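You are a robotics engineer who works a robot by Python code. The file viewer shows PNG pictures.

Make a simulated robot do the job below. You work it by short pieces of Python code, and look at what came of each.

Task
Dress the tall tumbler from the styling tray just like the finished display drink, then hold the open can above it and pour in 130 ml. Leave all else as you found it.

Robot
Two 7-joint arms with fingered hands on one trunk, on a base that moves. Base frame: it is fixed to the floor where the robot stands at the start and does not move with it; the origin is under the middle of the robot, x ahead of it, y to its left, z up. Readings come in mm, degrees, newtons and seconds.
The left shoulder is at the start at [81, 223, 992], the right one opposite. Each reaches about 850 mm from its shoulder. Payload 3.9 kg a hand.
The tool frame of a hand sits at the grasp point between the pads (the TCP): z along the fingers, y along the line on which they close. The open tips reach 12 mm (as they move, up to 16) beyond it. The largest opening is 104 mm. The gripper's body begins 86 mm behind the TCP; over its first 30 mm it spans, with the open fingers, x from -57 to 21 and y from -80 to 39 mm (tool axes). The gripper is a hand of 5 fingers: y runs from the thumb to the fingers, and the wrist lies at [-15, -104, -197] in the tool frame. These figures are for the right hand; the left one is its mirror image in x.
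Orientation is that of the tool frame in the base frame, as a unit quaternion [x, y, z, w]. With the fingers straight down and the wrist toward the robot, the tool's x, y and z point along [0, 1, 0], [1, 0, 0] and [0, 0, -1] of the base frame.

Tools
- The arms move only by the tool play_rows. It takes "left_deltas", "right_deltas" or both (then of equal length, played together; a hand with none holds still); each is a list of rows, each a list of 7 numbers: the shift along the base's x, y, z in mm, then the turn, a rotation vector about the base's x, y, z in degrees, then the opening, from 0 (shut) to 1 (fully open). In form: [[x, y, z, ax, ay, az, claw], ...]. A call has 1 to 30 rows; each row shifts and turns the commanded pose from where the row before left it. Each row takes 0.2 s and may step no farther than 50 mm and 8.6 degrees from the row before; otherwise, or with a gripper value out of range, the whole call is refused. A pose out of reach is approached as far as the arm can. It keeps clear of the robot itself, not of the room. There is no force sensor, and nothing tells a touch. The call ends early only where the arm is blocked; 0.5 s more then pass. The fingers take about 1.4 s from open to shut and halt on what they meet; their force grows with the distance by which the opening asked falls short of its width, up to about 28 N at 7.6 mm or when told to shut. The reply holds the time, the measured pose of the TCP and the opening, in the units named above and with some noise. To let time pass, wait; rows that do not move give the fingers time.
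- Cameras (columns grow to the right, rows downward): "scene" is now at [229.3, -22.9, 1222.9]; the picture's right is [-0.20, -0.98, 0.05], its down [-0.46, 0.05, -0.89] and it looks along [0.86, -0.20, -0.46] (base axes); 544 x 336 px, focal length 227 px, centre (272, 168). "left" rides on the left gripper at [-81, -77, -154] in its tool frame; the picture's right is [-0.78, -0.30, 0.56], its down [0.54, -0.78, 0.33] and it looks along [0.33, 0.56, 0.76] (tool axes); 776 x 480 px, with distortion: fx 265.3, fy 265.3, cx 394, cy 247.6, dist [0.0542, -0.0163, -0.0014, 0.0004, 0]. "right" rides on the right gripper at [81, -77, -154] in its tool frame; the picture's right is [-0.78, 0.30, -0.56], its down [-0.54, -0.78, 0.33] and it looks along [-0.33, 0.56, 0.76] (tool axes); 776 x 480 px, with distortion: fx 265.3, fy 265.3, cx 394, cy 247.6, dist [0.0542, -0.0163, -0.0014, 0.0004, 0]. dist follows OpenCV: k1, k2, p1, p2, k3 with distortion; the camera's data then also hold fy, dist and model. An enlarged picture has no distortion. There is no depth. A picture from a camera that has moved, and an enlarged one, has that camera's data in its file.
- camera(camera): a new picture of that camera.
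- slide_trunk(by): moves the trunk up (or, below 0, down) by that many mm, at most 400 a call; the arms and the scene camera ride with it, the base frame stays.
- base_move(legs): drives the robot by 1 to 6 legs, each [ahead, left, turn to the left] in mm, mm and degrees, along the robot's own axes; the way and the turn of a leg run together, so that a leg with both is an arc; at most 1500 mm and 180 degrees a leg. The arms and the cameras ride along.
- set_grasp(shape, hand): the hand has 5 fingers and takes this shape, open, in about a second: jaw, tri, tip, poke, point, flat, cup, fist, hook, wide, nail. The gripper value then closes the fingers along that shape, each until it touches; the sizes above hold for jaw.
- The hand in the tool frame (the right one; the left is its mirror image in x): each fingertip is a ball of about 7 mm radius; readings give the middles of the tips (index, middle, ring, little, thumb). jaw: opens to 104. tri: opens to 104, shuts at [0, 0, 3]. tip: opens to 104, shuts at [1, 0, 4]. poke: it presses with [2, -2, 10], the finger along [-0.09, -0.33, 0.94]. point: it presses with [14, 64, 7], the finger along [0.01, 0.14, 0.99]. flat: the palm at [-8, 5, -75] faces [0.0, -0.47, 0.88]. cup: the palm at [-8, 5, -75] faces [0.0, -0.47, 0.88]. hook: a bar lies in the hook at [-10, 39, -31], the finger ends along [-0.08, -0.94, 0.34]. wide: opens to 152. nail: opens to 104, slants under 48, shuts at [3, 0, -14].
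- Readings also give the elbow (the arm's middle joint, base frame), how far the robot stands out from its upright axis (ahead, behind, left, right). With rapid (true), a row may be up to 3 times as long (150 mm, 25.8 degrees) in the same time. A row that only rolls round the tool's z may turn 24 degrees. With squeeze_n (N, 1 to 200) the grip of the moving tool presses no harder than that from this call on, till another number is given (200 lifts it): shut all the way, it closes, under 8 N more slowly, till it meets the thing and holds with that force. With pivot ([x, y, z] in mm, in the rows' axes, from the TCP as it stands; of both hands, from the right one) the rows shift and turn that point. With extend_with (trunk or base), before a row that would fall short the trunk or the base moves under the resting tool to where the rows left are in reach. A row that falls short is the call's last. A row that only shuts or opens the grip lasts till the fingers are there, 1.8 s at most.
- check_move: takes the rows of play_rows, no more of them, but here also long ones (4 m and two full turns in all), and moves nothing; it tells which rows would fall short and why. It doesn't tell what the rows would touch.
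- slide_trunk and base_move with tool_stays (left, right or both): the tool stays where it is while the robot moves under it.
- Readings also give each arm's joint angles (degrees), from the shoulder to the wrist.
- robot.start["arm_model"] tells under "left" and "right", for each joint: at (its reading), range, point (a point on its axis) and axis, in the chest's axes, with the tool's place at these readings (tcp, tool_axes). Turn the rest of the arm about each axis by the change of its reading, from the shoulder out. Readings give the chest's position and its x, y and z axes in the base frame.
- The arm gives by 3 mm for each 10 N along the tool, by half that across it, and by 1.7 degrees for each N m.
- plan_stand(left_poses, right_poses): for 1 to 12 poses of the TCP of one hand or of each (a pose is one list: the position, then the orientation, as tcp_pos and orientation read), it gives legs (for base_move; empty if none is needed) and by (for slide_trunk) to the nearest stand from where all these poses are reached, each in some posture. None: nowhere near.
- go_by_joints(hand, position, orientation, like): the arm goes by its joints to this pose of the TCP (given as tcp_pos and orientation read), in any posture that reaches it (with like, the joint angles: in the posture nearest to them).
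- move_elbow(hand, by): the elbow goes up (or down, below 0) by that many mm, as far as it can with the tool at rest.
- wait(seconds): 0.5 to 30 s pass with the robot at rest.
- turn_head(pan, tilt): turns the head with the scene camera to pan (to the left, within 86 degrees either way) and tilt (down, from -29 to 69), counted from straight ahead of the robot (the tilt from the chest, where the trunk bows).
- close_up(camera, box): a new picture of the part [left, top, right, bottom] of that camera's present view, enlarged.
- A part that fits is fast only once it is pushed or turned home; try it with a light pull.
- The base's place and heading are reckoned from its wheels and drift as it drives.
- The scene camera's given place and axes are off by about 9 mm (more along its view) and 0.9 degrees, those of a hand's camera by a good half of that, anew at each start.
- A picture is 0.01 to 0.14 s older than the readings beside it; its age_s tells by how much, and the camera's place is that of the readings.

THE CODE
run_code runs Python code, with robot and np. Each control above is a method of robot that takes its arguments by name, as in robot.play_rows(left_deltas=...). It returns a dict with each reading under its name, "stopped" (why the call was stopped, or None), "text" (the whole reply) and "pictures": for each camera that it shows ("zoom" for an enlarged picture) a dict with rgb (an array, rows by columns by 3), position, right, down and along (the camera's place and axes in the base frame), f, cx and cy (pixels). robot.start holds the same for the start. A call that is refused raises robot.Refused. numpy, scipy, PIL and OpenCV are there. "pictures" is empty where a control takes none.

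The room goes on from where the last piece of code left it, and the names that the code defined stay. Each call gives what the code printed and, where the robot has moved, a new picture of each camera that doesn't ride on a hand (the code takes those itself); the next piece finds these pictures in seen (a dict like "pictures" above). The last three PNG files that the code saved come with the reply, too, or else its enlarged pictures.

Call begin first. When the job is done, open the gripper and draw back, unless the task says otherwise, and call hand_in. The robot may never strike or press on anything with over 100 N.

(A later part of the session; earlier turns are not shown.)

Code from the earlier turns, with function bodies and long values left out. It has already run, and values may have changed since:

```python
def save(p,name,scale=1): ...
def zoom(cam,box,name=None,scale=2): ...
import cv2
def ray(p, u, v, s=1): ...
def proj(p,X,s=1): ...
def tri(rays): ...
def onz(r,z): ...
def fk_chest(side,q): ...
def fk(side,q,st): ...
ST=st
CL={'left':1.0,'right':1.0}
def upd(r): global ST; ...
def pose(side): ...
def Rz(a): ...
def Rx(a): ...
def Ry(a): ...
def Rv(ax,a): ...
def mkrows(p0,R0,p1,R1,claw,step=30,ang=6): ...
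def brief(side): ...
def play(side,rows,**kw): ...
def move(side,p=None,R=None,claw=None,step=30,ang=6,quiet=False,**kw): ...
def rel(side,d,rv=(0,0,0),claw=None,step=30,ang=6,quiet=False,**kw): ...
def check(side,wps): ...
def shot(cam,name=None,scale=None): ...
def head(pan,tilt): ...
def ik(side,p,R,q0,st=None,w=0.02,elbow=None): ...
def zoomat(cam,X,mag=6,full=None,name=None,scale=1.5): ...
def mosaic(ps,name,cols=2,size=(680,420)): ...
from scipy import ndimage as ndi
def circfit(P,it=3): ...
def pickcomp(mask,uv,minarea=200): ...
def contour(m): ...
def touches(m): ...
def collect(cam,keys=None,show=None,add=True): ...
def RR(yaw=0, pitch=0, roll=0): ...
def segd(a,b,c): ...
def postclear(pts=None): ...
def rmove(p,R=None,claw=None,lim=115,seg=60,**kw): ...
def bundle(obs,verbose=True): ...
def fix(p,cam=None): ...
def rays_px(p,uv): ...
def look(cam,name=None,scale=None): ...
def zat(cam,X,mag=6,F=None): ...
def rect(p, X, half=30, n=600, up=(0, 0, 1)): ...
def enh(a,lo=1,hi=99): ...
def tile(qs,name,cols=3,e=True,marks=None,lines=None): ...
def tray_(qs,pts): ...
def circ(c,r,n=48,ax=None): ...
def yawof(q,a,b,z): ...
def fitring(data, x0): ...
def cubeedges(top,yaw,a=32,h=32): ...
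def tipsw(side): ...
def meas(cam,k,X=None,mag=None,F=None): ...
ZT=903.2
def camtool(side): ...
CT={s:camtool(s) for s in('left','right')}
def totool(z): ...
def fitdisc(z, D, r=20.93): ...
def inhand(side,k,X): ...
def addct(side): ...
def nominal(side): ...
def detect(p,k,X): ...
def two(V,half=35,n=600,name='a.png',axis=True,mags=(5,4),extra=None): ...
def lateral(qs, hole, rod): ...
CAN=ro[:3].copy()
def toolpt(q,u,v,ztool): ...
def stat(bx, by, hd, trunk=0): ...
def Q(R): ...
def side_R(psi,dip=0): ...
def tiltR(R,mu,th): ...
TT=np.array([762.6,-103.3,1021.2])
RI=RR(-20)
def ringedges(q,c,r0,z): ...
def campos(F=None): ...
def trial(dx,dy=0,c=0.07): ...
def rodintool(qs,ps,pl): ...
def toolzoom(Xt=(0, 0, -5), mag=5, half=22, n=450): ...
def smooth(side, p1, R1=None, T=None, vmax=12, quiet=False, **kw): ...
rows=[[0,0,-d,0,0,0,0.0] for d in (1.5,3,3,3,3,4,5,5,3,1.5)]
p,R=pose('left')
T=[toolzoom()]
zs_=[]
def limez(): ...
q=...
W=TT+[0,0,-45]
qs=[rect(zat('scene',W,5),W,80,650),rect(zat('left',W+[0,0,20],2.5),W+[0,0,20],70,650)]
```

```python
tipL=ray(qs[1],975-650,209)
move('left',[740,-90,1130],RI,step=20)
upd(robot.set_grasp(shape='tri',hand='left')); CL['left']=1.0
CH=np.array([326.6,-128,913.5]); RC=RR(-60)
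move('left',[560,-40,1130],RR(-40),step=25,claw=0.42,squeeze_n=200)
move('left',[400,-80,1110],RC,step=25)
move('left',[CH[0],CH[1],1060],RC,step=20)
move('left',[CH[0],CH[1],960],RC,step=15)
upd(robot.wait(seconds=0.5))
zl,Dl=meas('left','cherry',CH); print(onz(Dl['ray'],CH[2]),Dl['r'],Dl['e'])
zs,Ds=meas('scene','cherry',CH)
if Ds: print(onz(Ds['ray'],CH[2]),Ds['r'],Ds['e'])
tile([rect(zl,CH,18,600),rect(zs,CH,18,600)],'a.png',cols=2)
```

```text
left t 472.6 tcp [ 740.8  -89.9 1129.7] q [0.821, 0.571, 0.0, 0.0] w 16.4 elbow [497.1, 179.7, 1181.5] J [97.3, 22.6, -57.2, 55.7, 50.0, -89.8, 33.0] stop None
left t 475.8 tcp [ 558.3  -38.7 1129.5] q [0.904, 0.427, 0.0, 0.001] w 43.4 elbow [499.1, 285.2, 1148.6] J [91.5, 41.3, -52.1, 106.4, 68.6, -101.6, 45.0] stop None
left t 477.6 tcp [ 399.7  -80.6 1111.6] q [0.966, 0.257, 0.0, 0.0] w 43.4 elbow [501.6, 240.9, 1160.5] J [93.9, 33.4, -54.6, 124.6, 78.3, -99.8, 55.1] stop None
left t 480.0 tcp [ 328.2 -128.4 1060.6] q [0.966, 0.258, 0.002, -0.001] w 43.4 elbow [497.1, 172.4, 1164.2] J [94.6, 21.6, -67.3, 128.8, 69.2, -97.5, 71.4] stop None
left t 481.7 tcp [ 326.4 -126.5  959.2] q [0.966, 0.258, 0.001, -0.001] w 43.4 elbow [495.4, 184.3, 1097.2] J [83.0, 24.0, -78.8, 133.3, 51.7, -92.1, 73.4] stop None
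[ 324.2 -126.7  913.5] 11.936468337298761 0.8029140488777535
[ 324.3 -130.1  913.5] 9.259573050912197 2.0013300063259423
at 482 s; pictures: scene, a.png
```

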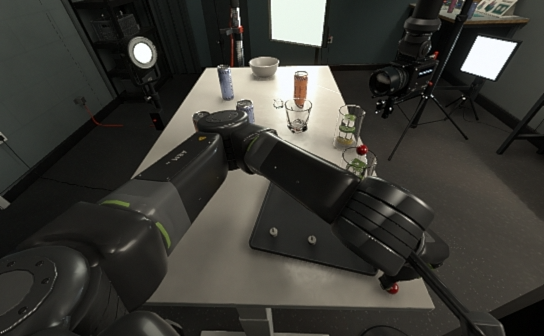

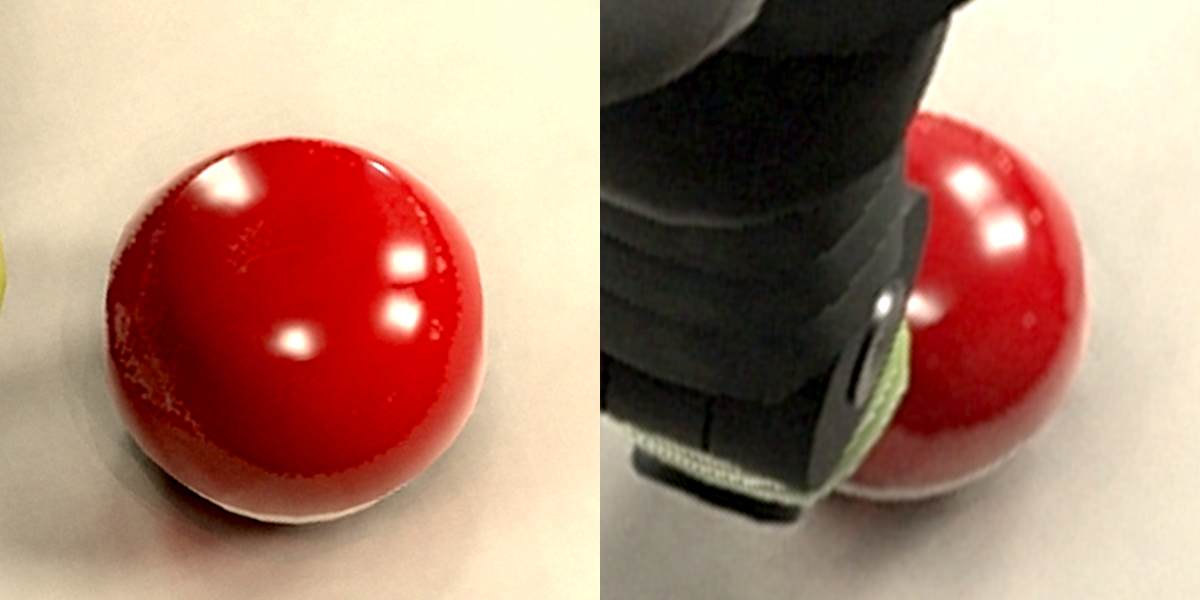

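```python
qv=rect(zl,CH,18,600); o,d=ray(qv,297,330); Xc=onz((o,d),912.4); print(Xc)
p,R=pose('left')
move('left',Xc+RC@[0,-1.5,0]+[0,0,20],RC,step=8)
move('left',Xc+RC@[0,-1.5,0]+[0,0,3.3],RC,step=5); upd(robot.wait(seconds=0.5)); print(ST['left_fingertips'])
T=[toolzoom((0,1.5,3.3),4,30,600)]
tile(T,'a.png',marks=[np.array(ST['left_fingertips'][j]) for j in (0,1,4)],lines=[np.array([0,1.5,3.3])+circ([0,0,0],11.45,40,np.array([T[0]['right'],T[0]['down'],T[0]['along']]).T)])
```

```text
[ 325.2 -127.5  912.4]
left t 483.5 tcp [ 325.5 -125.   932.2] q [0.966, 0.258, -0.003, 0.002] w 43.4 elbow [494.5, 192.6, 1082.5] J [80.4, 25.2, -82.4, 133.6, 46.8, -89.2, 74.0] stop None
left t 484.8 tcp [ 323.7 -127.1  916.1] q [0.966, 0.258, 0.002, -0.001] w 43.4 elbow [491.1, 188.3, 1072.4] J [78.8, 24.3, -84.6, 132.9, 43.9, -89.1, 74.3] stop None
[[-8.8, 28.7, 4.2], [8.8, 29.0, 3.9], [24.8, -6.5, -55.8], [37.1, -8.9, -61.8], [-0.5, -30.4, 2.7]]
at 485 s; pictures: scene, a.png
```

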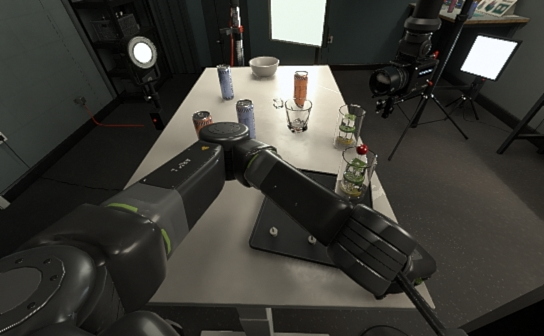

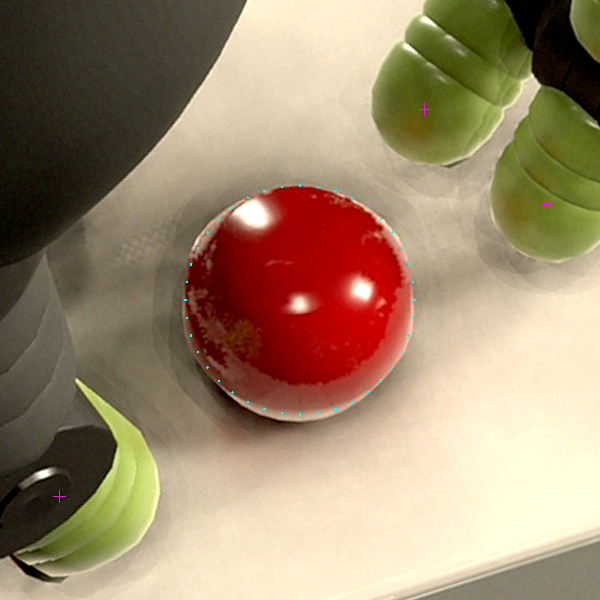

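```python
rel('left',[0,0,-0.7],claw=0.30,quiet=True,squeeze_n=3)
play('left',[[0,0,0,0,0,0,0.0]],squeeze_n=3); upd(robot.wait(seconds=0.5)); print(ST['left_grip_width'],[ST['left_fingertips'][j] for j in (0,1,4)])
T=[toolzoom((0,1.5,3.3),5,22,450)]
rel('left',[0,0,15],step=5); print(ST['left_grip_width'],[ST['left_fingertips'][j] for j in (0,1,4)])
T.append(toolzoom((0,1.5,3.3),5,22,450))
upd(robot.wait(seconds=2)); T.append(toolzoom((0,1.5,3.3),5,22,450)); print(ST['left_grip_width'],[ST['left_fingertips'][j] for j in (0,1,4)])
tile(T,'a.png',lines=[np.array([0,1.5,3.3])+circ([0,0,0],11.45,40,np.array([T[0]['right'],T[0]['down'],T[0]['along']]).T)])
```

```text
17.0 [[-7.6, 15.4, 4.4], [9.2, 15.8, 3.6], [0.2, -17.2, 2.4]]
left t 489.3 tcp [ 325.1 -128.4  930.2] q [0.966, 0.258, 0.003, -0.002] w 16.8 elbow [493.0, 188.2, 1078.6] J [80.2, 24.1, -82.7, 133.0, 46.4, -90.2, 73.9] stop None
16.8 [[-7.6, 15.4, 4.4], [9.2, 15.8, 3.6], [0.2, -17.2, 2.4]]
16.8 [[-7.6, 15.4, 4.4], [9.2, 15.8, 3.6], [0.2, -17.2, 2.4]]
at 491 s; pictures: scene, a.png
```

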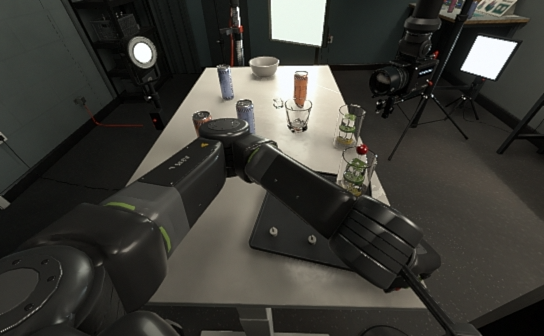

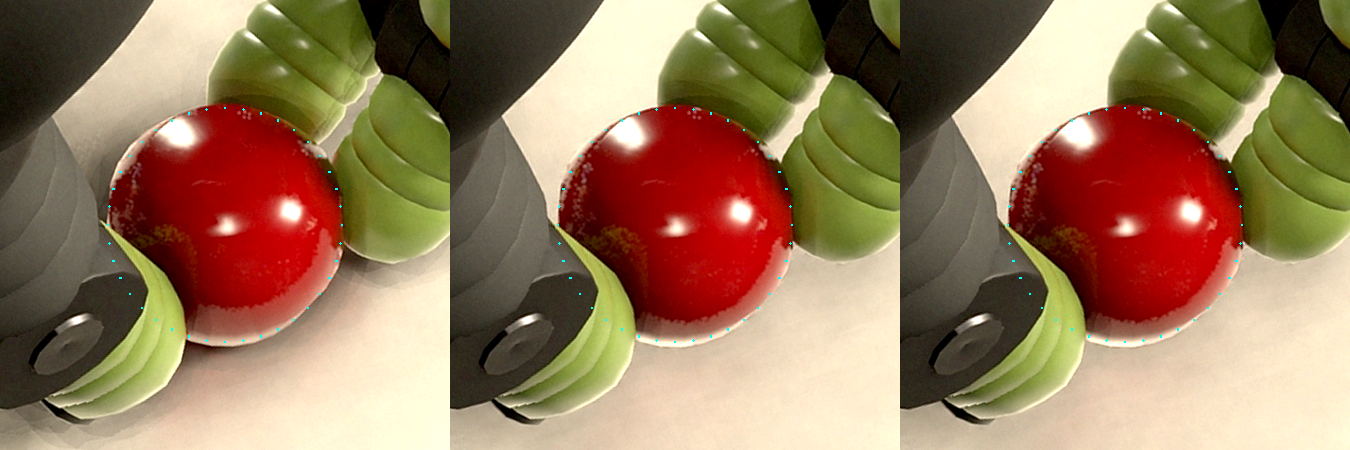

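```python
smooth('left',[335,-120,1090],RC,vmax=22)
smooth('left',[470,0,1160],RR(-55,10),vmax=22)
SC=look('scene')['position']; print(SC)
q0=np.array(ST['left_joint angles']); best=[]
for P in ([480,0,1330],[520,50,1380],[450,-30,1400]):
    for yaw in (-60,-80,-100):
        for pit in (20,45,70):
            for rol in (0,-20,-40):
                R=RR(yaw,pit,rol); v=(SC-np.array(P)); v/=np.linalg.norm(v); s=R[:,2]@v
                if s<0.42: continue
                q,ep,er,pts=ik('left',np.array(P,float),R,q0)
                if ep<1 and er<1: best.append((np.abs(q-q0).max(),P,yaw,pit,rol,round(s,2),q.round(),pts[3].round()))
for b in sorted(best,key=lambda b:b[0])[:6]: print(b)
```

```text
left t 493.9 tcp [ 334.8 -120.5 1090. ] q [0.966, 0.258, 0.0, -0.002] w 16.8 elbow [495.5, 176.7, 1181.6] J [97.5, 23.2, -63.5, 127.2, 74.6, -98.8, 69.2] stop None
left t 497.4 tcp [ 470.7    1.8 1160.6] q [0.949, 0.302, 0.022, 0.084] w 16.8 elbow [479.5, 359.9, 1161.6] J [93.3, 54.5, -46.7, 126.9, 82.2, -91.9, 44.5] stop None
[ 152.7   54.8 1348.3]
(np.float64(38.23689894042518), [450, -30, 1400], -80, 45, -40, np.float64(0.43), array([ 88.,  33., -14.,  89., 115., -78.,  15.]), array([ 500.,  248., 1140.]))
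(np.float64(46.51231763921594), [480, 0, 1330], -80, 20, -40, np.float64(0.48), array([ 92.,  39., -24.,  80., 119., -96.,  19.]), array([ 498.,  278., 1160.]))
(np.float64(48.392834921767246), [520, 50, 1380], -60, 20, -40, np.float64(0.48), array([101.,  47., -26.,  79., 111., -95.,  27.]), array([ 484.,  327., 1197.]))
(np.float64(51.05512792334197), [520, 50, 1380], -80, 45, -40, np.float64(0.58), array([ 86.,  39.,  -7.,  76., 121., -90.,   4.]), array([ 497.,  285., 1135.]))
(np.float64(52.11714985635746), [480, 0, 1330], -100, 45, -40, np.float64(0.62), array([ 80.,  27.,  -8.,  75., 128., -96.,  -2.]), array([ 497.,  221., 1103.]))
(np.float64(52.67502970864575), [450, -30, 1400], -100, 70, -40, np.float64(0.6), array([ 77.,  15.,   2.,  82., 125., -80.,  -8.]), array([ 484.,  157., 1081.]))
at 497 s; pictures: scene
```

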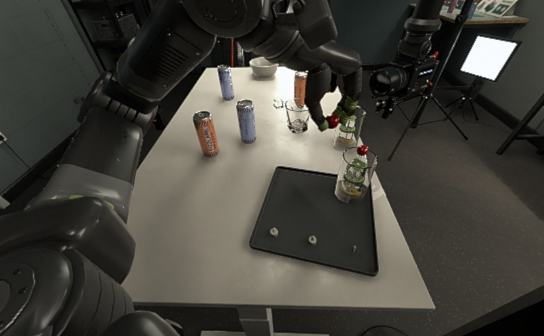

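```python
smooth('left',[480,10,1330],RR(-80,20,-40),vmax=20)
upd(robot.turn_head(pan=22,tilt=5)); upd(robot.wait(seconds=0.5))
p,R=pose('left'); X=p+R@[0,1.5,3.5]
z=zat('scene',X,6); q=rect(z,X,25,700)
hole=X+R@[0,0,10.3]
tile([q],'a.png',lines=[circ(hole,3.5,16,R),circ(hole,5.2,16,R)])
```

```text
left t 501.2 tcp [ 479.8    8.6 1330.3] q [0.927, 0.02, -0.32, 0.195] w 16.8 elbow [493.2, 308.0, 1164.9] J [93.7, 43.8, -29.9, 81.8, 124.6, -91.6, 16.1] stop None
at 503 s; pictures: scene, a.png
```

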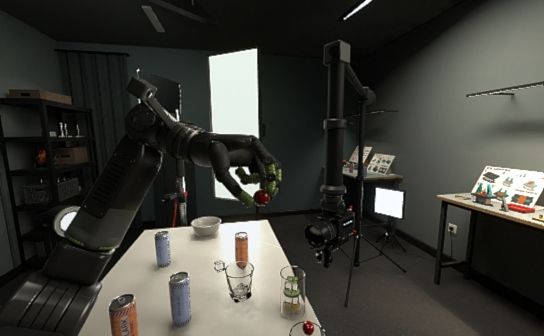

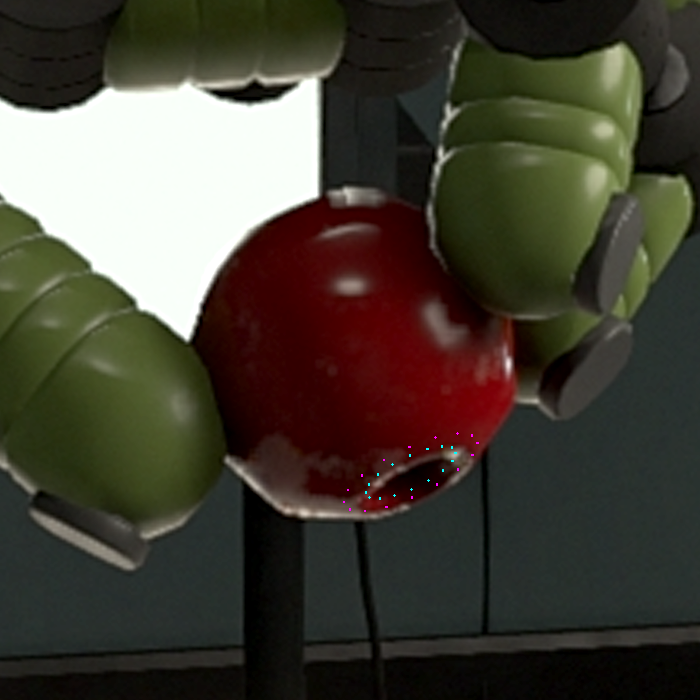

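```python
CTH=np.array([0,1.5,3.5])
smooth('left',[560,-20,1170],RR(-40),vmax=22)
upd(robot.turn_head(pan=17,tilt=28))
RK=RR(10)
check('left',[([740,-95,1095],RK),([768,-101,1085],RK),([768,-101,1045],RK)])
smooth('left',[745,-95,1100],RK,vmax=20)
smooth('left',[767,-101,1082],RK,vmax=10); upd(robot.wait(seconds=0.5))
V=np.array([764,-100.5,1050.])
qs=[rect(zat('scene',V,6),V,42,650),rect(zat('left',V,2.8),V,50,650)]
tile(qs,'a.png',cols=2)
```

```text
left t 507.3 tcp [ 559.2  -20.  1169.3] q [0.906, 0.423, 0.003, -0.001] w 16.7 elbow [492.2, 306.0, 1190.8] J [101.8, 44.8, -58.5, 103.5, 76.5, -99.9, 43.6] stop None
every row is in reach
left fingertips at the last pose, as now bent (base frame): [[784.0, -106.0, 1041.0], [781.0, -89.0, 1041.0], [757.0, -77.0, 1105.0], [754.0, -66.0, 1111.0], [751.0, -104.0, 1042.0]]
left t 512.9 tcp [ 745.4  -95.7 1099.6] q [0.643, 0.766, 0.001, 0.001] w 16.7 elbow [485.2, 145.9, 1200.0] J [101.0, 16.8, -73.2, 48.7, 47.9, -94.7, 64.1] stop None
left t 514.3 tcp [ 767.5 -100.1 1082.6] q [0.64, 0.769, -0.003, 0.001] w 16.7 elbow [482.3, 126.9, 1198.9] J [100.1, 13.3, -73.2, 39.2, 47.0, -89.4, 60.9] stop None
at 515 s; pictures: scene, a.png
```

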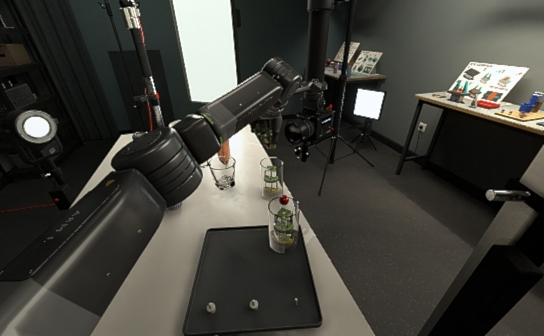

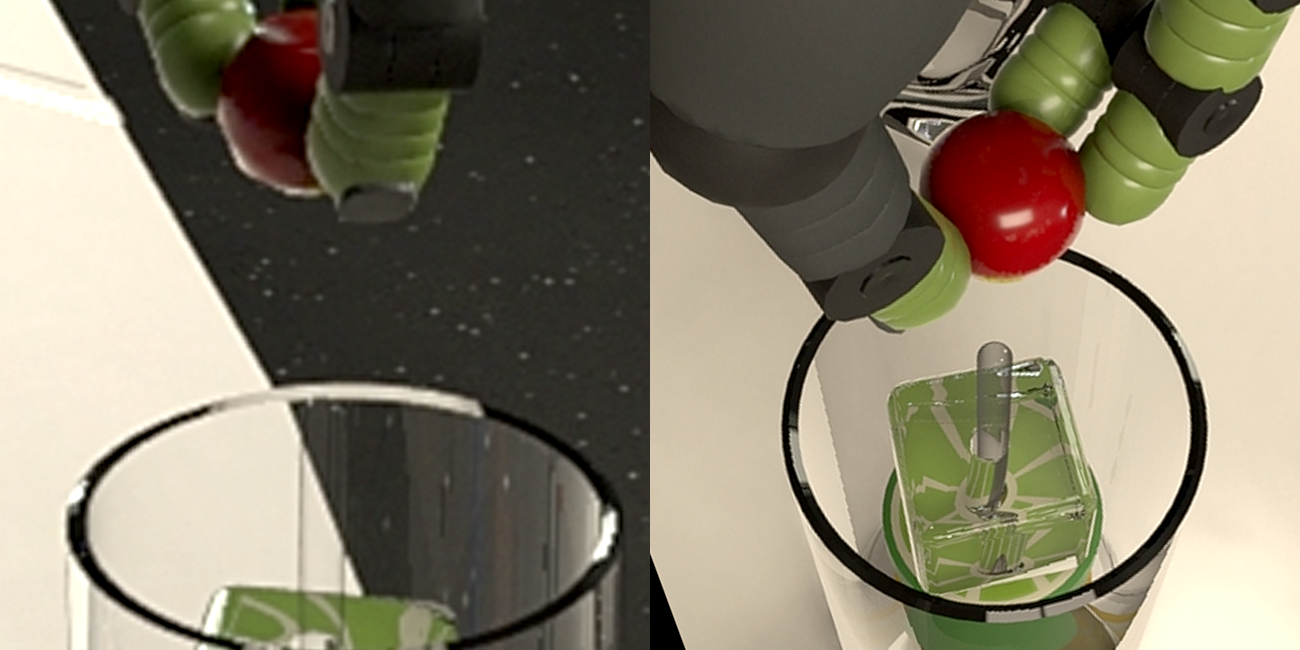

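```python
off=lateral(qs,[(310,101),(1004,194.5)],[(323.5,480),(995,352)])
Cc,e=tray_(qs,[(310,101),(1004,194.5)]); print(Cc,e)
o,d=ray(qs[1],995-650,346); RXY=Cc[:2]-off; t=(RXY-o[:2])@d[:2]/(d[:2]@d[:2]); RT=o+d*t; print('tip',RT)
o,d=ray(qs[1],1004-650,194.5); t=(Cc[:2]-o[:2])@d[:2]/(d[:2]@d[:2]); cz=(o+d*t)[2]; print('cherry z in that view',cz)
rel('left',[-off[0],-off[1],-(cz-11-RT[2]-5)],step=5); upd(robot.wait(seconds=0.5))
V=np.r_[RXY,1040.]
qs=[rect(zat('scene',V,6),V,32,650),rect(zat('left',V,4),V,32,650)]
tile(qs,'a.png',cols=2)
```

```text
hole [769.24 -99.6 ] rod [ 767.51 -101.  ] off [1.74 1.4 ]
[ 769.3  -99.5 1079.7] [0.1 0.1]
tip [ 767.5 -100.9 1040.4]
cherry z in that view 1079.8731891925763
left t 516.3 tcp [ 765.  -101.4 1057.7] q [0.64, 0.769, -0.003, 0.001] w 16.7 elbow [483.1, 131.3, 1182.2] J [97.5, 14.5, -73.3, 42.3, 46.0, -88.8, 63.3] stop None
at 517 s; pictures: scene, a.png
```

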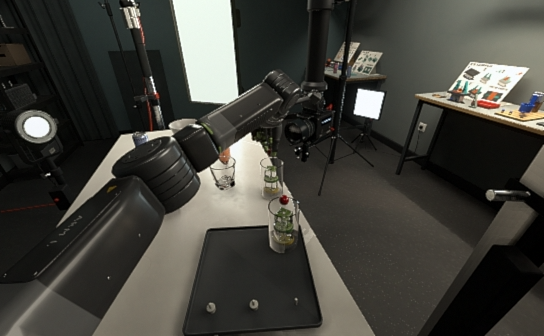

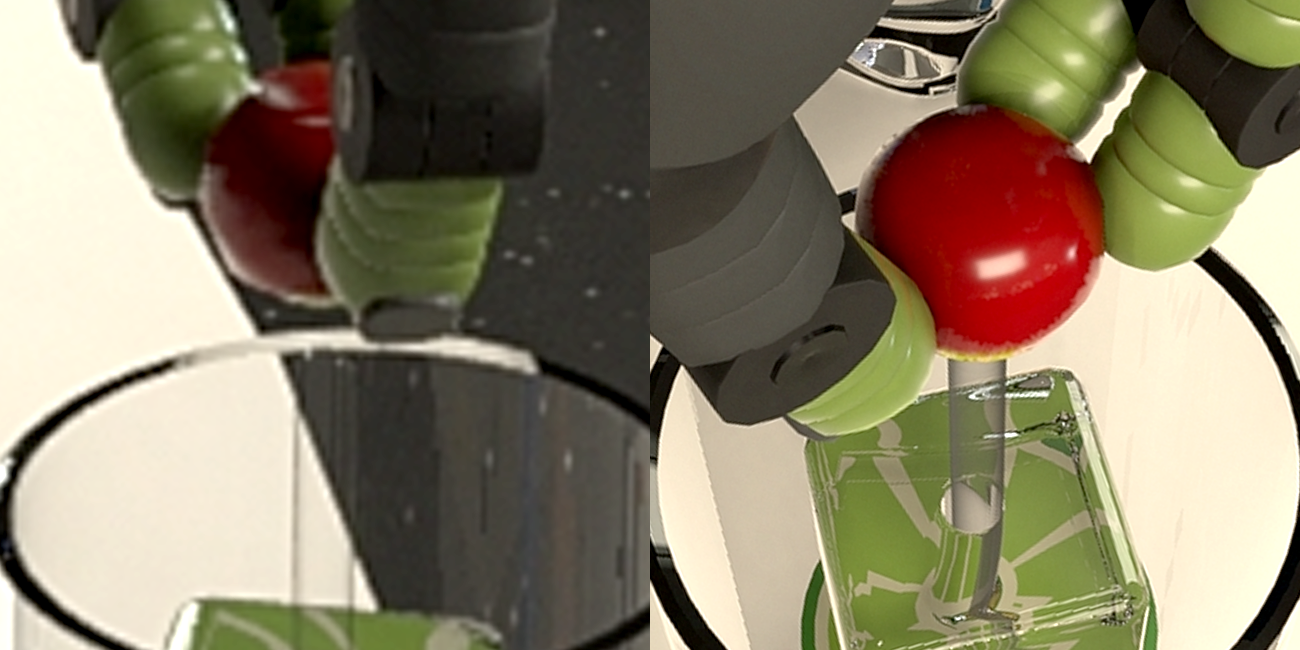

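```python
T=[toolzoom((0,1.5,3.5),5,22,450)]; Sx=[rect(zat('scene',V,6),V,32,450)]
rel('left',[-0.3,0,-9],step=2); upd(robot.wait(seconds=0.5)); print([ST['left_fingertips'][j] for j in (0,1,4)])
T.append(toolzoom((0,1.5,3.5),5,22,450)); Sx.append(rect(zat('scene',V,6),V,32,450))
rel('left',[0,0,-4],step=2); upd(robot.wait(seconds=0.5)); print([ST['left_fingertips'][j] for j in (0,1,4)])
T.append(toolzoom((0,1.5,3.5),5,22,450)); Sx.append(rect(zat('scene',V,6),V,32,450))
tile(T+Sx,'a.png',cols=3)
```

```text
left t 518.2 tcp [ 765.7 -101.4 1049.5] q [0.64, 0.769, -0.003, 0.001] w 16.7 elbow [482.2, 132.7, 1176.8] J [96.5, 15.0, -73.3, 43.5, 45.7, -88.6, 64.1] stop None
[[-7.6, 15.4, 4.4], [9.3, 14.6, 4.8], [-0.6, -15.8, 3.6]]
left t 519.5 tcp [ 763.7 -101.2 1046.4] q [0.64, 0.769, -0.003, 0.001] w 16.7 elbow [484.3, 136.6, 1173.4] J [96.1, 15.2, -73.3, 44.0, 45.5, -88.5, 64.4] stop None
[[-7.6, 15.4, 4.4], [9.3, 14.6, 4.8], [-0.6, -15.8, 3.6]]
at 520 s; pictures: scene, a.png
```

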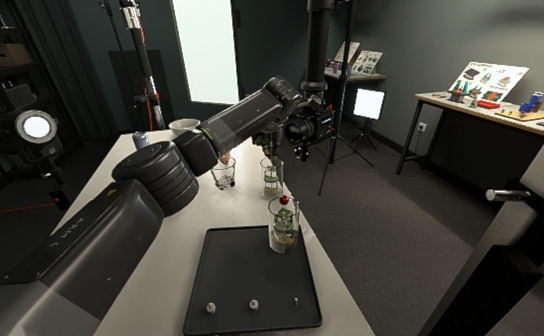

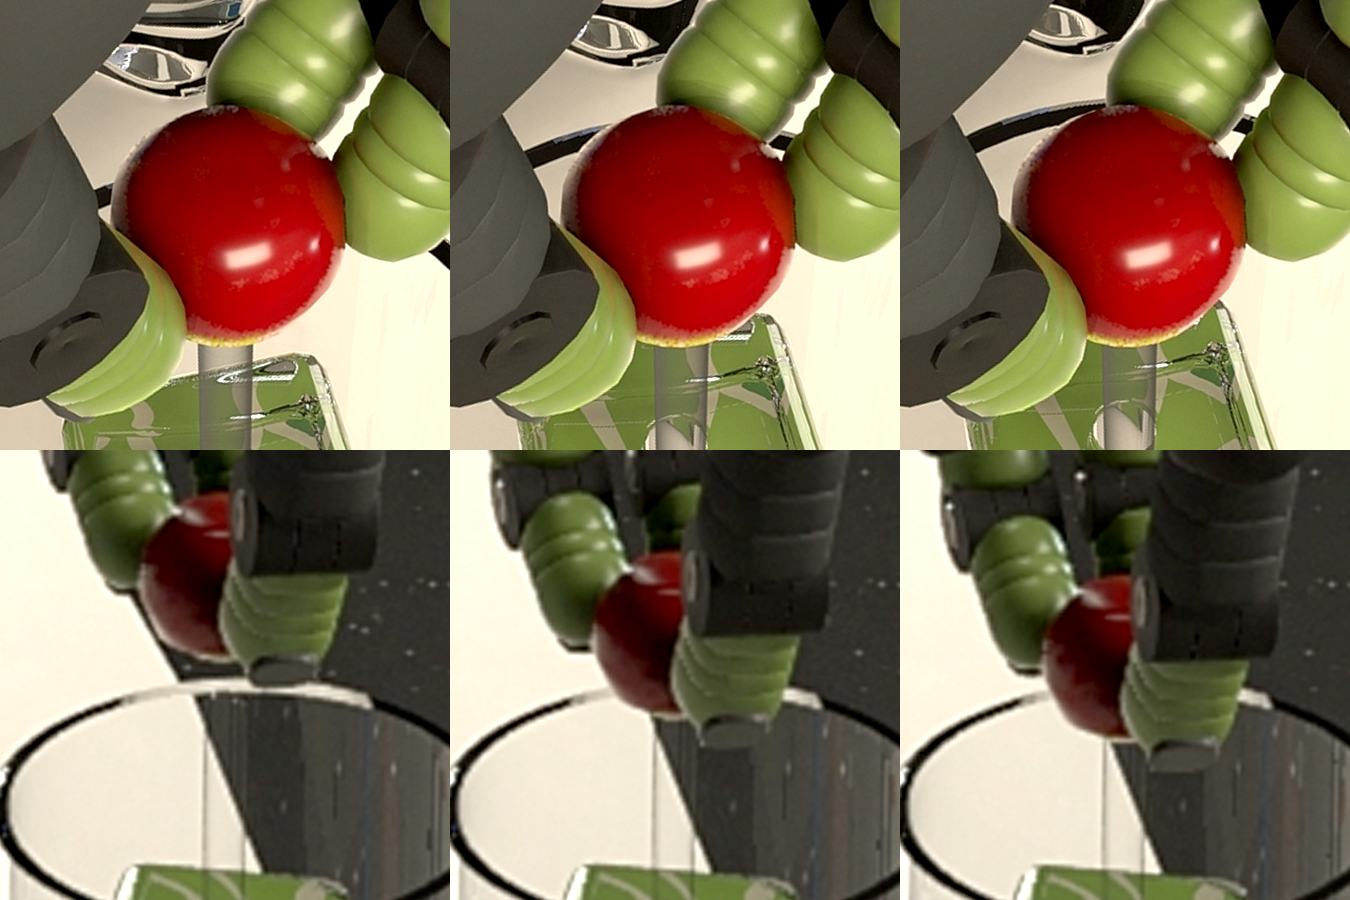

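```python
def cherrybottom(q):
    a=cv2.GaussianBlur(q['rgb'].astype(np.float32),(0,0),1); m=(a[...,0]>1.5*a[...,1]+3)&(a[...,0]>1.5*a[...,2]+3)
    m=pickcomp(ndi.binary_opening(m,iterations=2),np.array([225,225.])); ys,xs=np.nonzero(m); return xs.mean(),ys.mean(),ys.min(),ys.max()
T=[];Sx=[]
for i in range(4):
    t=toolzoom((0,1.5,3.5),5,22,450); s=rect(zat('scene',V,6),V,32,450); T.append(t); Sx.append(s)
    a=cherrybottom(t); b=cherrybottom(s); print(ST['left_tcp_pos'],np.round(a,1),np.round(b,1))
    if i==0: a0=a
    elif a0[1]-a[1]>3: break
    if i<3: rel('left',[0,0,-1.5],quiet=True); upd(robot.wait(seconds=0.5))
tile(T[-2:]+Sx[-2:],'a.png',cols=2)
```

```text
[763.6, -101.1, 1046.4] [236.5 218.3 105.  339. ] [194.3 201.2 120.  285. ]
[764.5, -100.1, 1044.2] [236.5 218.4 105.  339. ] [192.  212.7 132.  296. ]
[764.1, -100.8, 1043.3] [236.4 218.6 105.  339. ] [193.3 216.7 137.  298. ]
[764.0, -101.5, 1041.1] [236.4 218.6 105.  339. ] [192. 228. 148. 311.]
at 523 s; pictures: scene, a.png
```

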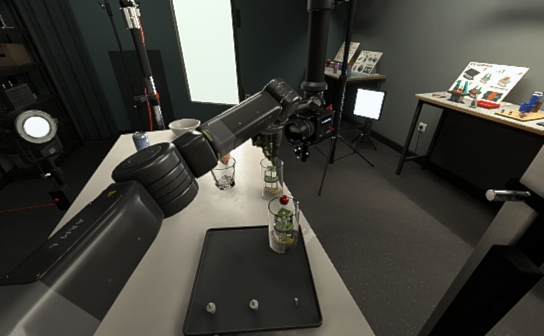

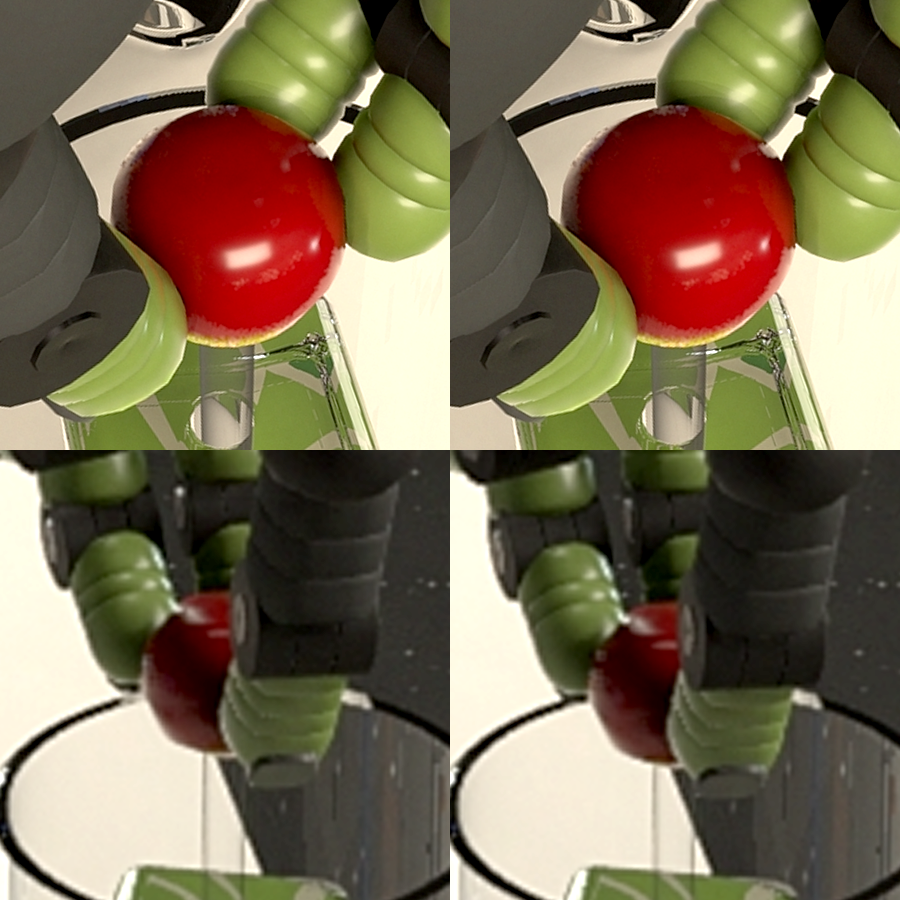

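```python
for i in range(2):
    rel('left',[0,0,-1.3],quiet=True); upd(robot.wait(seconds=0.5))
    t=toolzoom((0,1.5,3.5),5,22,450); s=rect(zat('scene',V,6),V,32,450)
    a=cherrybottom(t); b2=cherrybottom(s); print(ST['left_tcp_pos'],np.round(a,1),np.round(b2,1))
    if a0[1]-a[1]>1.5 or b2[1]-b[1]<3: break
    b=b2
play('left',[[0,0,0,0,0,0,0.25],[0,0,0,0,0,0,0.34]]); upd(robot.wait(seconds=0.5))
rel('left',[0,0,55],step=6); upd(robot.wait(seconds=0.5))
W=TT+[0,0,-40]; Wd=np.array([551.8,-87.6,984.5])
qs=[rect(zat('scene',W,5),W,85,650),rect(zat('scene',Wd,3.5),Wd,85,650)]
tile(qs,'a.png',cols=2,e=False)
zs,Ds=meas('scene','dch',[766,-101,1038]); zl,Dl=meas('left','dch',[766,-101,1038],mag=4)
print(tri([Ds['ray'],Dl['ray']]),Ds['r'],Dl['r'])
```

```text
[764.0, -101.3, 1041.1] [236.6 216.9 103.  338. ] [196.  230.9 151.  314. ]
left t 528.9 tcp [ 765.1 -102.  1096.7] q [0.64, 0.769, -0.003, 0.001] w 33.9 elbow [476.9, 121.6, 1200.9] J [100.9, 12.4, -71.4, 38.1, 45.7, -90.6, 59.9] stop None
(array([ 766.2, -100.8, 1040.1]), array([0.7, 0.7])) 11.850495645983967 11.384823616226962
at 529 s; pictures: scene, a.png
```

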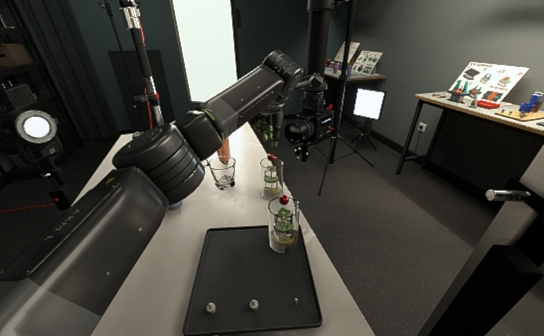

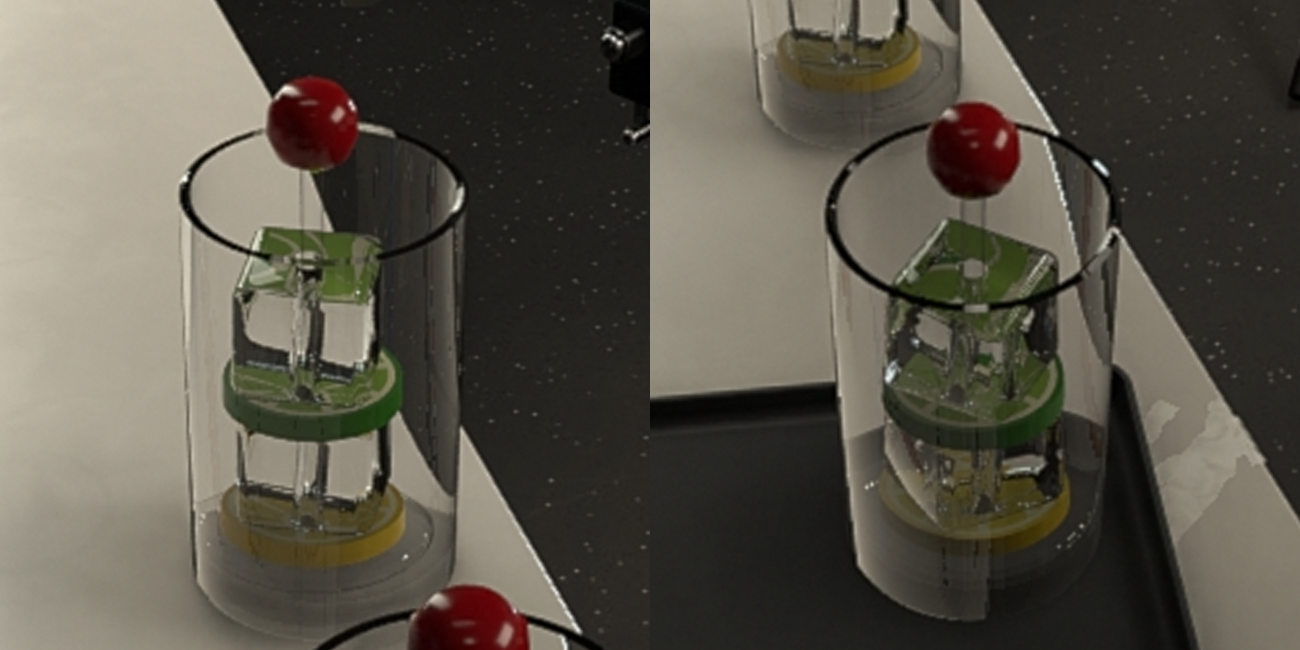

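```python
smooth('left',[640,20,1170],RR(-30),vmax=22)
MU0=-143.0
def canpose(psi,dip=0,zg=68,depth=25):
    R=side_R(psi,dip); c=np.array([CAN[0],CAN[1],ZT+zg]); return c+R@[0,0,depth],R
def pourpose(Rg,pg,lip,mu,th):
    # rigid motion of the can: yaw so the mouth faces mu, tilt by th, lip point placed at lip
    m0=np.array([np.cos(np.radians(MU0)),np.sin(np.radians(MU0)),0]); lip0=CAN+24.7*m0
    G=tiltR(Rz(mu-MU0),mu,th); return np.array(lip)+G@(pg-lip0), G@Rg
def camw(p,R): return p+R@CT['left'][0]
for b in ((0,100,0,0),(40,100,0,0),(40,100,0,60),(40,60,0,0),(40,80,-15,0),(40,80,-15,60)):
    s=stat(*b); print('base',b)
    for psi in (-80,-95):
        pg,Rg=canpose(psi,15)
        q,ep,er,pts=ik('left',pg,Rg,[70,50,-50,90,60,-60,0],st=s,w=0.005,elbow=1060); print('  ',psi,'grasp',round(ep),round(er),q.round(),pts[3].round(),pts[5].round())
        for th in (0,60,100):
            p_,R_=pourpose(Rg,pg,[760,-80,1045 if th else 1130],-115,th)
            q,ep,er,pts=ik('left',p_,R_,q,st=s,w=0.005,elbow=1080); print('      th',th,round(ep),round(er),q.round(),pts[3].round(),pts[5].round(),camw(p_,R_).round())
```

```text
left t 532.5 tcp [ 639.8   21.8 1168.6] q [0.867, 0.498, 0.004, 0.0] w 33.9 elbow [487.4, 323.5, 1192.2] J [102.2, 48.3, -61.0, 92.8, 71.7, -97.5, 38.1] stop None
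base (0, 100, 0, 0)
   -80 grasp 0 0 [ 87.  49. -89.  70. 164. -21.  -1.] [ 272.  558. 1046.] [ 558.  467. 1001.]
      th 0 3 1 [ 84. -23. -33.  30. 164.  35. -56.] [ 339.  186. 1032.] [ 581.   13. 1092.] [ 647.  -22. 1174.]
      th 60 0 0 [ 92. -15. -89.  27. 164.  34. -56.] [ 356.  222. 1056.] [ 594.   35. 1036.] [ 630.  -59. 1071.]
      th 100 0 0 [ 96. -14. -96.  29. 154.  32. -78.] [ 358.  224. 1077.] [ 593.   33. 1060.] [ 626.  -67. 1042.]
   -95 grasp 0 0 [ 86.  41. -84.  50. 164. -48.  -7.] [ 301.  524. 1037.] [ 601.  496. 1001.]
      th 0 0 0 [ 96. -12. -79.  27.  47. -19. 114.] [ 361.  234. 1080.] [ 608.   58. 1096.] [ 660.    8. 1174.]
      th 60 0 0 [ 96. -12. -88.  27.  21. -25.  88.] [ 361.  235. 1080.] [ 607.   57. 1081.] [ 636.  -44. 1100.]
      th 100 0 0 [ 95. -17. -70.  25.  -3. -30.  53.] [ 353.  208. 1081.] [ 592.   24. 1111.] [ 623.  -72. 1075.]
base (40, 100, 0, 0)
   -80 grasp 0 0 [ 86.  56. -89.  82. 161. -15.   2.] [ 282.  584. 1048.] [ 558.  467. 1001.]
      th 0 0 0 [ 74. -21. -32.  50. 164.  46. -63.] [370. 196. 984.] [ 583.   12. 1096.] [ 647.  -22. 1174.]
      th 60 0 0 [ 88.  -5. -83.  51. 164.  46. -65.] [ 406.  273. 1037.] [ 594.   35. 1035.] [ 630.  -59. 1071.]
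      th 100 0 0 [ 96.  -5. -94.  51. 159.  44. -88.] [ 410.  274. 1078.] [ 593.   33. 1060.] [ 626.  -67. 1042.]
   -95 grasp 0 0 [ 85.  50. -85.  66. 164. -40.  -6.] [ 307.  561. 1039.] [ 601.  496. 1001.]
      th 0 5 5 [ 119.  -14. -147.   47.  164.   10.   71.] [ 385.  237. 1186.] [ 624.   75. 1093.] [ 660.    8. 1174.]
      th 60 0 0 [ 96.  -3. -89.  51.  14. -38.  97.] [ 412.  289. 1080.] [ 607.   57. 1081.] [ 636.  -44. 1100.]
      th 100 0 0 [ 96.  -7. -81.  50.   2. -44.  59.] [ 408.  263. 1080.] [ 592.   24. 1111.] [ 623.  -72. 1075.]
base (40, 100, 0, 60)
   -80 grasp 0 0 [ 65.  49. -73.  72. 155. -20.  -3.] [ 274.  559. 1054.] [ 558.  467. 1001.]
      th 0 0 0 [ 69. -18. -45.  40. 164.  38. -47.] [ 358.  209. 1050.] [ 583.   12. 1096.] [ 647.  -22. 1174.]
      th 60 0 0 [ 78. -11. -86.  36. 153.  40. -52.] [ 377.  242. 1078.] [ 594.   35. 1036.] [ 630.  -59. 1071.]
      th 100 0 0 [ 78. -10. -80.  39. 136.  37. -84.] [ 378.  246. 1080.] [ 593.   33. 1060.] [ 626.  -67. 1042.]
   -95 grasp 0 0 [ 68.  42. -72.  54. 157. -46. -10.] [ 304.  529. 1054.] [ 601.  496. 1001.]
      th 0 3 3 [ 102.  -16. -147.   37.  164.   12.   66.] [ 378.  225. 1192.] [ 618.   68. 1092.] [ 660.    8. 1174.]
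      th 60 13 10 [  96.  -14. -147.   31.  164.   15.    4.] [ 383.  234. 1163.] [ 635.   95. 1067.] [ 636.  -44. 1100.]
      th 100 0 0 [  76.  -13.  -60.   40.  160.   36. -127.] [ 374.  232. 1078.] [ 592.   24. 1111.] [ 623.  -72. 1075.]
base (40, 60, 0, 0)
   -80 grasp 0 0 [ 85.  58. -87.  79. 164. -22.  -2.] [ 270.  552. 1047.] [ 558.  467. 1001.]
      th 0 0 0 [ 68. -21. -22.  59. 164.  48. -75.] [361. 161. 955.] [ 583.   12. 1096.] [ 647.  -22. 1174.]
      th 60 0 0 [ 87.   2. -81.  59. 164.  47. -67.] [ 409.  275. 1030.] [ 594.   35. 1035.] [ 630.  -59. 1071.]
      th 100 0 0 [ 96.   2. -94.  60. 159.  45. -89.] [ 414.  277. 1078.] [ 593.   33. 1060.] [ 626.  -67. 1042.]
   -95 grasp 0 0 [ 84.  51. -83.  61. 164. -47.  -7.] [ 302.  526. 1038.] [ 601.  496. 1001.]
      th 0 3 3 [ 122.   -8. -147.   56.  164.   14.   69.] [ 385.  226. 1207.] [ 619.   70. 1093.] [ 660.    8. 1174.]
      th 60 11 11 [ 118.   -5. -147.   55.  164.   20.    7.] [ 395.  246. 1188.] [ 634.  102. 1070.] [ 636.  -44. 1100.]
      th 100 16 16 [ 123.   -6. -147.   58.  164.   27.  -32.] [ 386.  241. 1210.] [ 623.   90. 1096.] [ 623.  -72. 1075.]
base (40, 80, -15, 0)
   -80 grasp 0 0 [ 57.  81. -59.  93. 161. -16.   1.] [ 280.  580. 1049.] [ 558.  467. 1001.]
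      th 0 0 0 [ 63.  -6. -21.  77. 164.  59. -73.] [402. 175. 917.] [ 583.   12. 1096.] [ 647.  -22. 1174.]
      th 60 0 0 [ 82.  22. -75.  77. 164.  58. -72.] [ 461.  306. 1011.] [ 594.   35. 1035.] [ 630.  -59. 1071.]
      th 100 0 0 [ 96.  23. -93.  77. 162.  57. -94.] [ 469.  309. 1078.] [ 593.   33. 1060.] [ 626.  -67. 1042.]
   -95 grasp 0 0 [ 66.  76. -66.  79. 164. -40.  -6.] [ 308.  564. 1041.] [ 601.  496. 1001.]
      th 0 7 8 [ 126.   13. -147.   74.  164.   24.   60.] [ 438.  269. 1226.] [ 631.   84. 1083.] [ 660.    8. 1174.]
      th 60 14 15 [ 123.   17. -147.   75.  164.   33.   -2.] [ 446.  291. 1208.] [ 638.  114. 1053.] [ 636.  -44. 1100.]
      th 100 0 0 [  69.    4.  -33.   76.  164.   54. -158.] [432. 221. 946.] [ 592.   23. 1111.] [ 623.  -72. 1075.]
base (40, 80, -15, 60)
   -80 grasp 0 0 [ 32.  70. -40.  85. 154. -19.  -3.] [ 276.  564. 1056.] [ 558.  467. 1001.]
      th 0 0 0 [ 56.   1. -32.  70. 164.  51. -59.] [391. 213. 976.] [ 583.   12. 1096.] [ 647.  -22. 1174.]
      th 60 0 0 [ 78.  19. -88.  68. 160.  56. -56.] [ 444.  295. 1078.] [ 594.   35. 1036.] [ 630.  -59. 1071.]
      th 100 0 0 [ 78.  19. -84.  69. 148.  52. -93.] [ 445.  297. 1080.] [ 593.   33. 1060.] [ 626.  -67. 1042.]
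   -95 grasp 0 0 [ 45.  66. -49.  69. 157. -43. -10.] [ 307.  544. 1055.] [ 601.  496. 1001.]
      th 0 5 5 [ 111.   10. -147.   68.  164.   27.   59.] [ 437.  254. 1247.] [ 623.   77. 1085.] [ 660.    8. 1174.]
      th 60 0 0 [  51.  -22.   15.   70.  164.   35. -172.] [330. 110. 970.] [ 607.   57. 1081.] [ 636.  -44. 1100.]
      th 100 0 0 [  68.   13.  -55.   70.  164.   50. -134.] [ 430.  268. 1033.] [ 592.   24. 1111.] [ 623.  -72. 1075.]
at 533 s; pictures: scene
```

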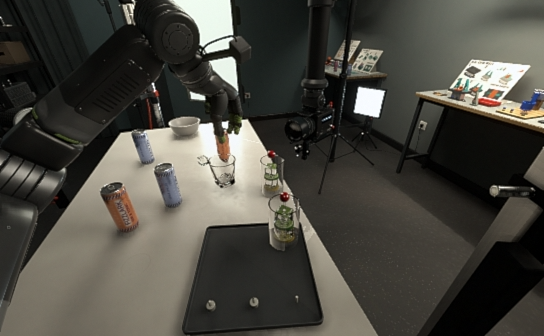

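```python
for psi,dip,mu in ((-90,12,-143),(-90,12,-130),(-80,12,-143),(-100,12,-135)):
    pg,Rg=canpose(psi,dip); print('psi',psi,'mu',mu)
    q=np.array([60,90,-50,90,140,-50,0.])
    m=np.array([np.cos(np.radians(mu)),np.sin(np.radians(mu)),0])
    seq=[('pre',pg-Rg[:,2]*70,Rg,1100),('grasp',pg,Rg,1100),('lift',pg+[0,0,150],Rg,1130)]
    for th,z in ((0,1190),(40,1090),(70,1050),(100,1040)):
        p_,R_=pourpose(Rg,pg,np.r_[TT[:2],z]-18*m,mu,th); seq.append((th,p_,R_,1130))
    for n,p_,R_,ez in seq:
        q,ep,er,pts=ik('left',p_,R_,q,w=0.005,elbow=ez); print('   ',n,round(ep),round(er),q.round(),pts[3].round(),pts[5].round(),camw(p_,R_).round())
```

```text
psi -90 mu -143
    pre 0 0 [ 143.  109. -144.   70.  164.  -53.  -13.] [ 289.  533. 1063.] [ 586.  558. 1007.] [ 615.  495. 1089.]
    grasp 5 1 [ 142.  109. -147.   83.  164.  -38.  -12.] [ 286.  534. 1062.] [579. 488. 999.] [ 615.  427. 1074.]
    lift 0 0 [ 109.  103. -101.   88.  157.  -40.   10.] [ 288.  544. 1126.] [ 586.  489. 1142.] [ 615.  427. 1224.]
    0 0 0 [ 89.  48. -82.  71.  87. -13.  81.] [ 491.  320. 1130.] [ 692.   94. 1147.] [ 721.   32. 1229.]
    40 0 0 [ 88.  47. -92.  66.   1.  -2. 130.] [ 492.  316. 1122.] [ 706.  104. 1086.] [ 696.   12. 1139.]
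    70 0 0 [ 90.  47. -98.  67. -50.  -9. 155.] [ 492.  314. 1129.] [ 701.  101. 1077.] [ 676.   -2. 1092.]
    100 0 0 [ 90.  48. -95.  72. -43. -14. 117.] [ 491.  319. 1130.] [ 684.   88. 1091.] [ 662.  -13. 1063.]
psi -90 mu -130
    pre 0 0 [ 143.  109. -144.   70.  164.  -53.  -13.] [ 289.  533. 1063.] [ 586.  558. 1007.] [ 615.  495. 1089.]
    grasp 5 1 [ 142.  109. -147.   83.  164.  -38.  -12.] [ 286.  534. 1062.] [579. 488. 999.] [ 615.  427. 1074.]
    lift 0 0 [ 109.  103. -101.   88.  157.  -40.   10.] [ 288.  544. 1126.] [ 586.  489. 1142.] [ 615.  427. 1224.]
    0 0 0 [ 124.   38. -143.   81.  164.   21.   45.] [ 474.  288. 1267.] [ 651.   74. 1146.] [ 692.   19. 1229.]
    40 0 0 [ 108.   45. -127.   79.  164.   27.   -9.] [ 490.  311. 1196.] [ 661.   87. 1084.] [ 671.   -6. 1139.]
    70 0 0 [  97.   48. -109.   79.  164.   31.  -51.] [ 490.  323. 1155.] [ 657.   82. 1076.] [ 656.  -24. 1092.]
    100 0 0 [ 90.  49. -95.  82. 163.  34. -90.] [ 490.  324. 1131.] [ 643.   66. 1091.] [ 645.  -38. 1063.]
psi -80 mu -143
    pre 0 0 [ 129.  114. -132.   84.  164.  -36.  -11.] [ 248.  546. 1063.] [ 546.  536. 1007.] [ 585.  479. 1089.]
    grasp 0 0 [ 139.  112. -144.   90.  164.  -25.  -12.] [ 269.  537. 1054.] [558. 468. 993.] [ 597.  412. 1074.]
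    lift 0 0 [103. 107. -97.  97. 149. -26.  20.] [ 266.  551. 1130.] [ 558.  468. 1142.] [ 597.  412. 1224.]
    0 0 0 [ 118.   41. -133.   77.  164.   15.   37.] [ 482.  297. 1241.] [ 665.   74. 1146.] [ 703.   17. 1229.]
    40 0 0 [  91.   47. -101.   71.  143.   19.   -5.] [ 493.  314. 1130.] [ 684.   89. 1063.] [ 682.    1. 1124.]
    70 0 0 [  91.   46. -106.   68.  121.   26.  -10.] [ 494.  308. 1130.] [ 691.   94. 1044.] [ 671.   -8. 1070.]
    100 0 0 [  91.   46. -103.   69.  109.   27.  -30.] [ 493.  312. 1130.] [ 689.   92. 1057.] [ 666.  -11. 1040.]
psi -100 mu -135
    pre 0 0 [ -6.  76.   7.  53. 164. -70. -15.] [ 338.  509. 1065.] [ 629.  572. 1007.] [ 647.  506. 1089.]
    grasp 0 0 [-17.  74.  14.  70. 164. -55. -15.] [ 321.  516. 1057.] [617. 505. 993.] [ 635.  438. 1074.]
    lift 0 0 [-55.  81.  65.  77. 159. -55.   5.] [ 316.  532. 1121.] [ 617.  505. 1142.] [ 635.  438. 1224.]
    0 0 0 [-66. 136.  53.  71.  66.   8. 127.] [ 485.  309. 1220.] [ 694.  102. 1147.] [ 721.   39. 1229.]
    40 0 0 [-66. 139.  42.  68. 111.  11.  50.] [ 488.  292. 1222.] [ 701.  109. 1108.] [ 695.   12. 1154.]
    70 0 0 [-66. 139.  44.  72. 157.  15. -26.] [ 488.  294. 1222.] [ 686.   94. 1109.] [ 671.  -12. 1113.]
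    100 1 0 [-57. 146.  32.  78. 164.  28. -50.] [ 478.  265. 1266.] [ 660.   68. 1124.] [ 650.  -32. 1086.]
at 533 s; pictures: none, as the robot has not moved
```

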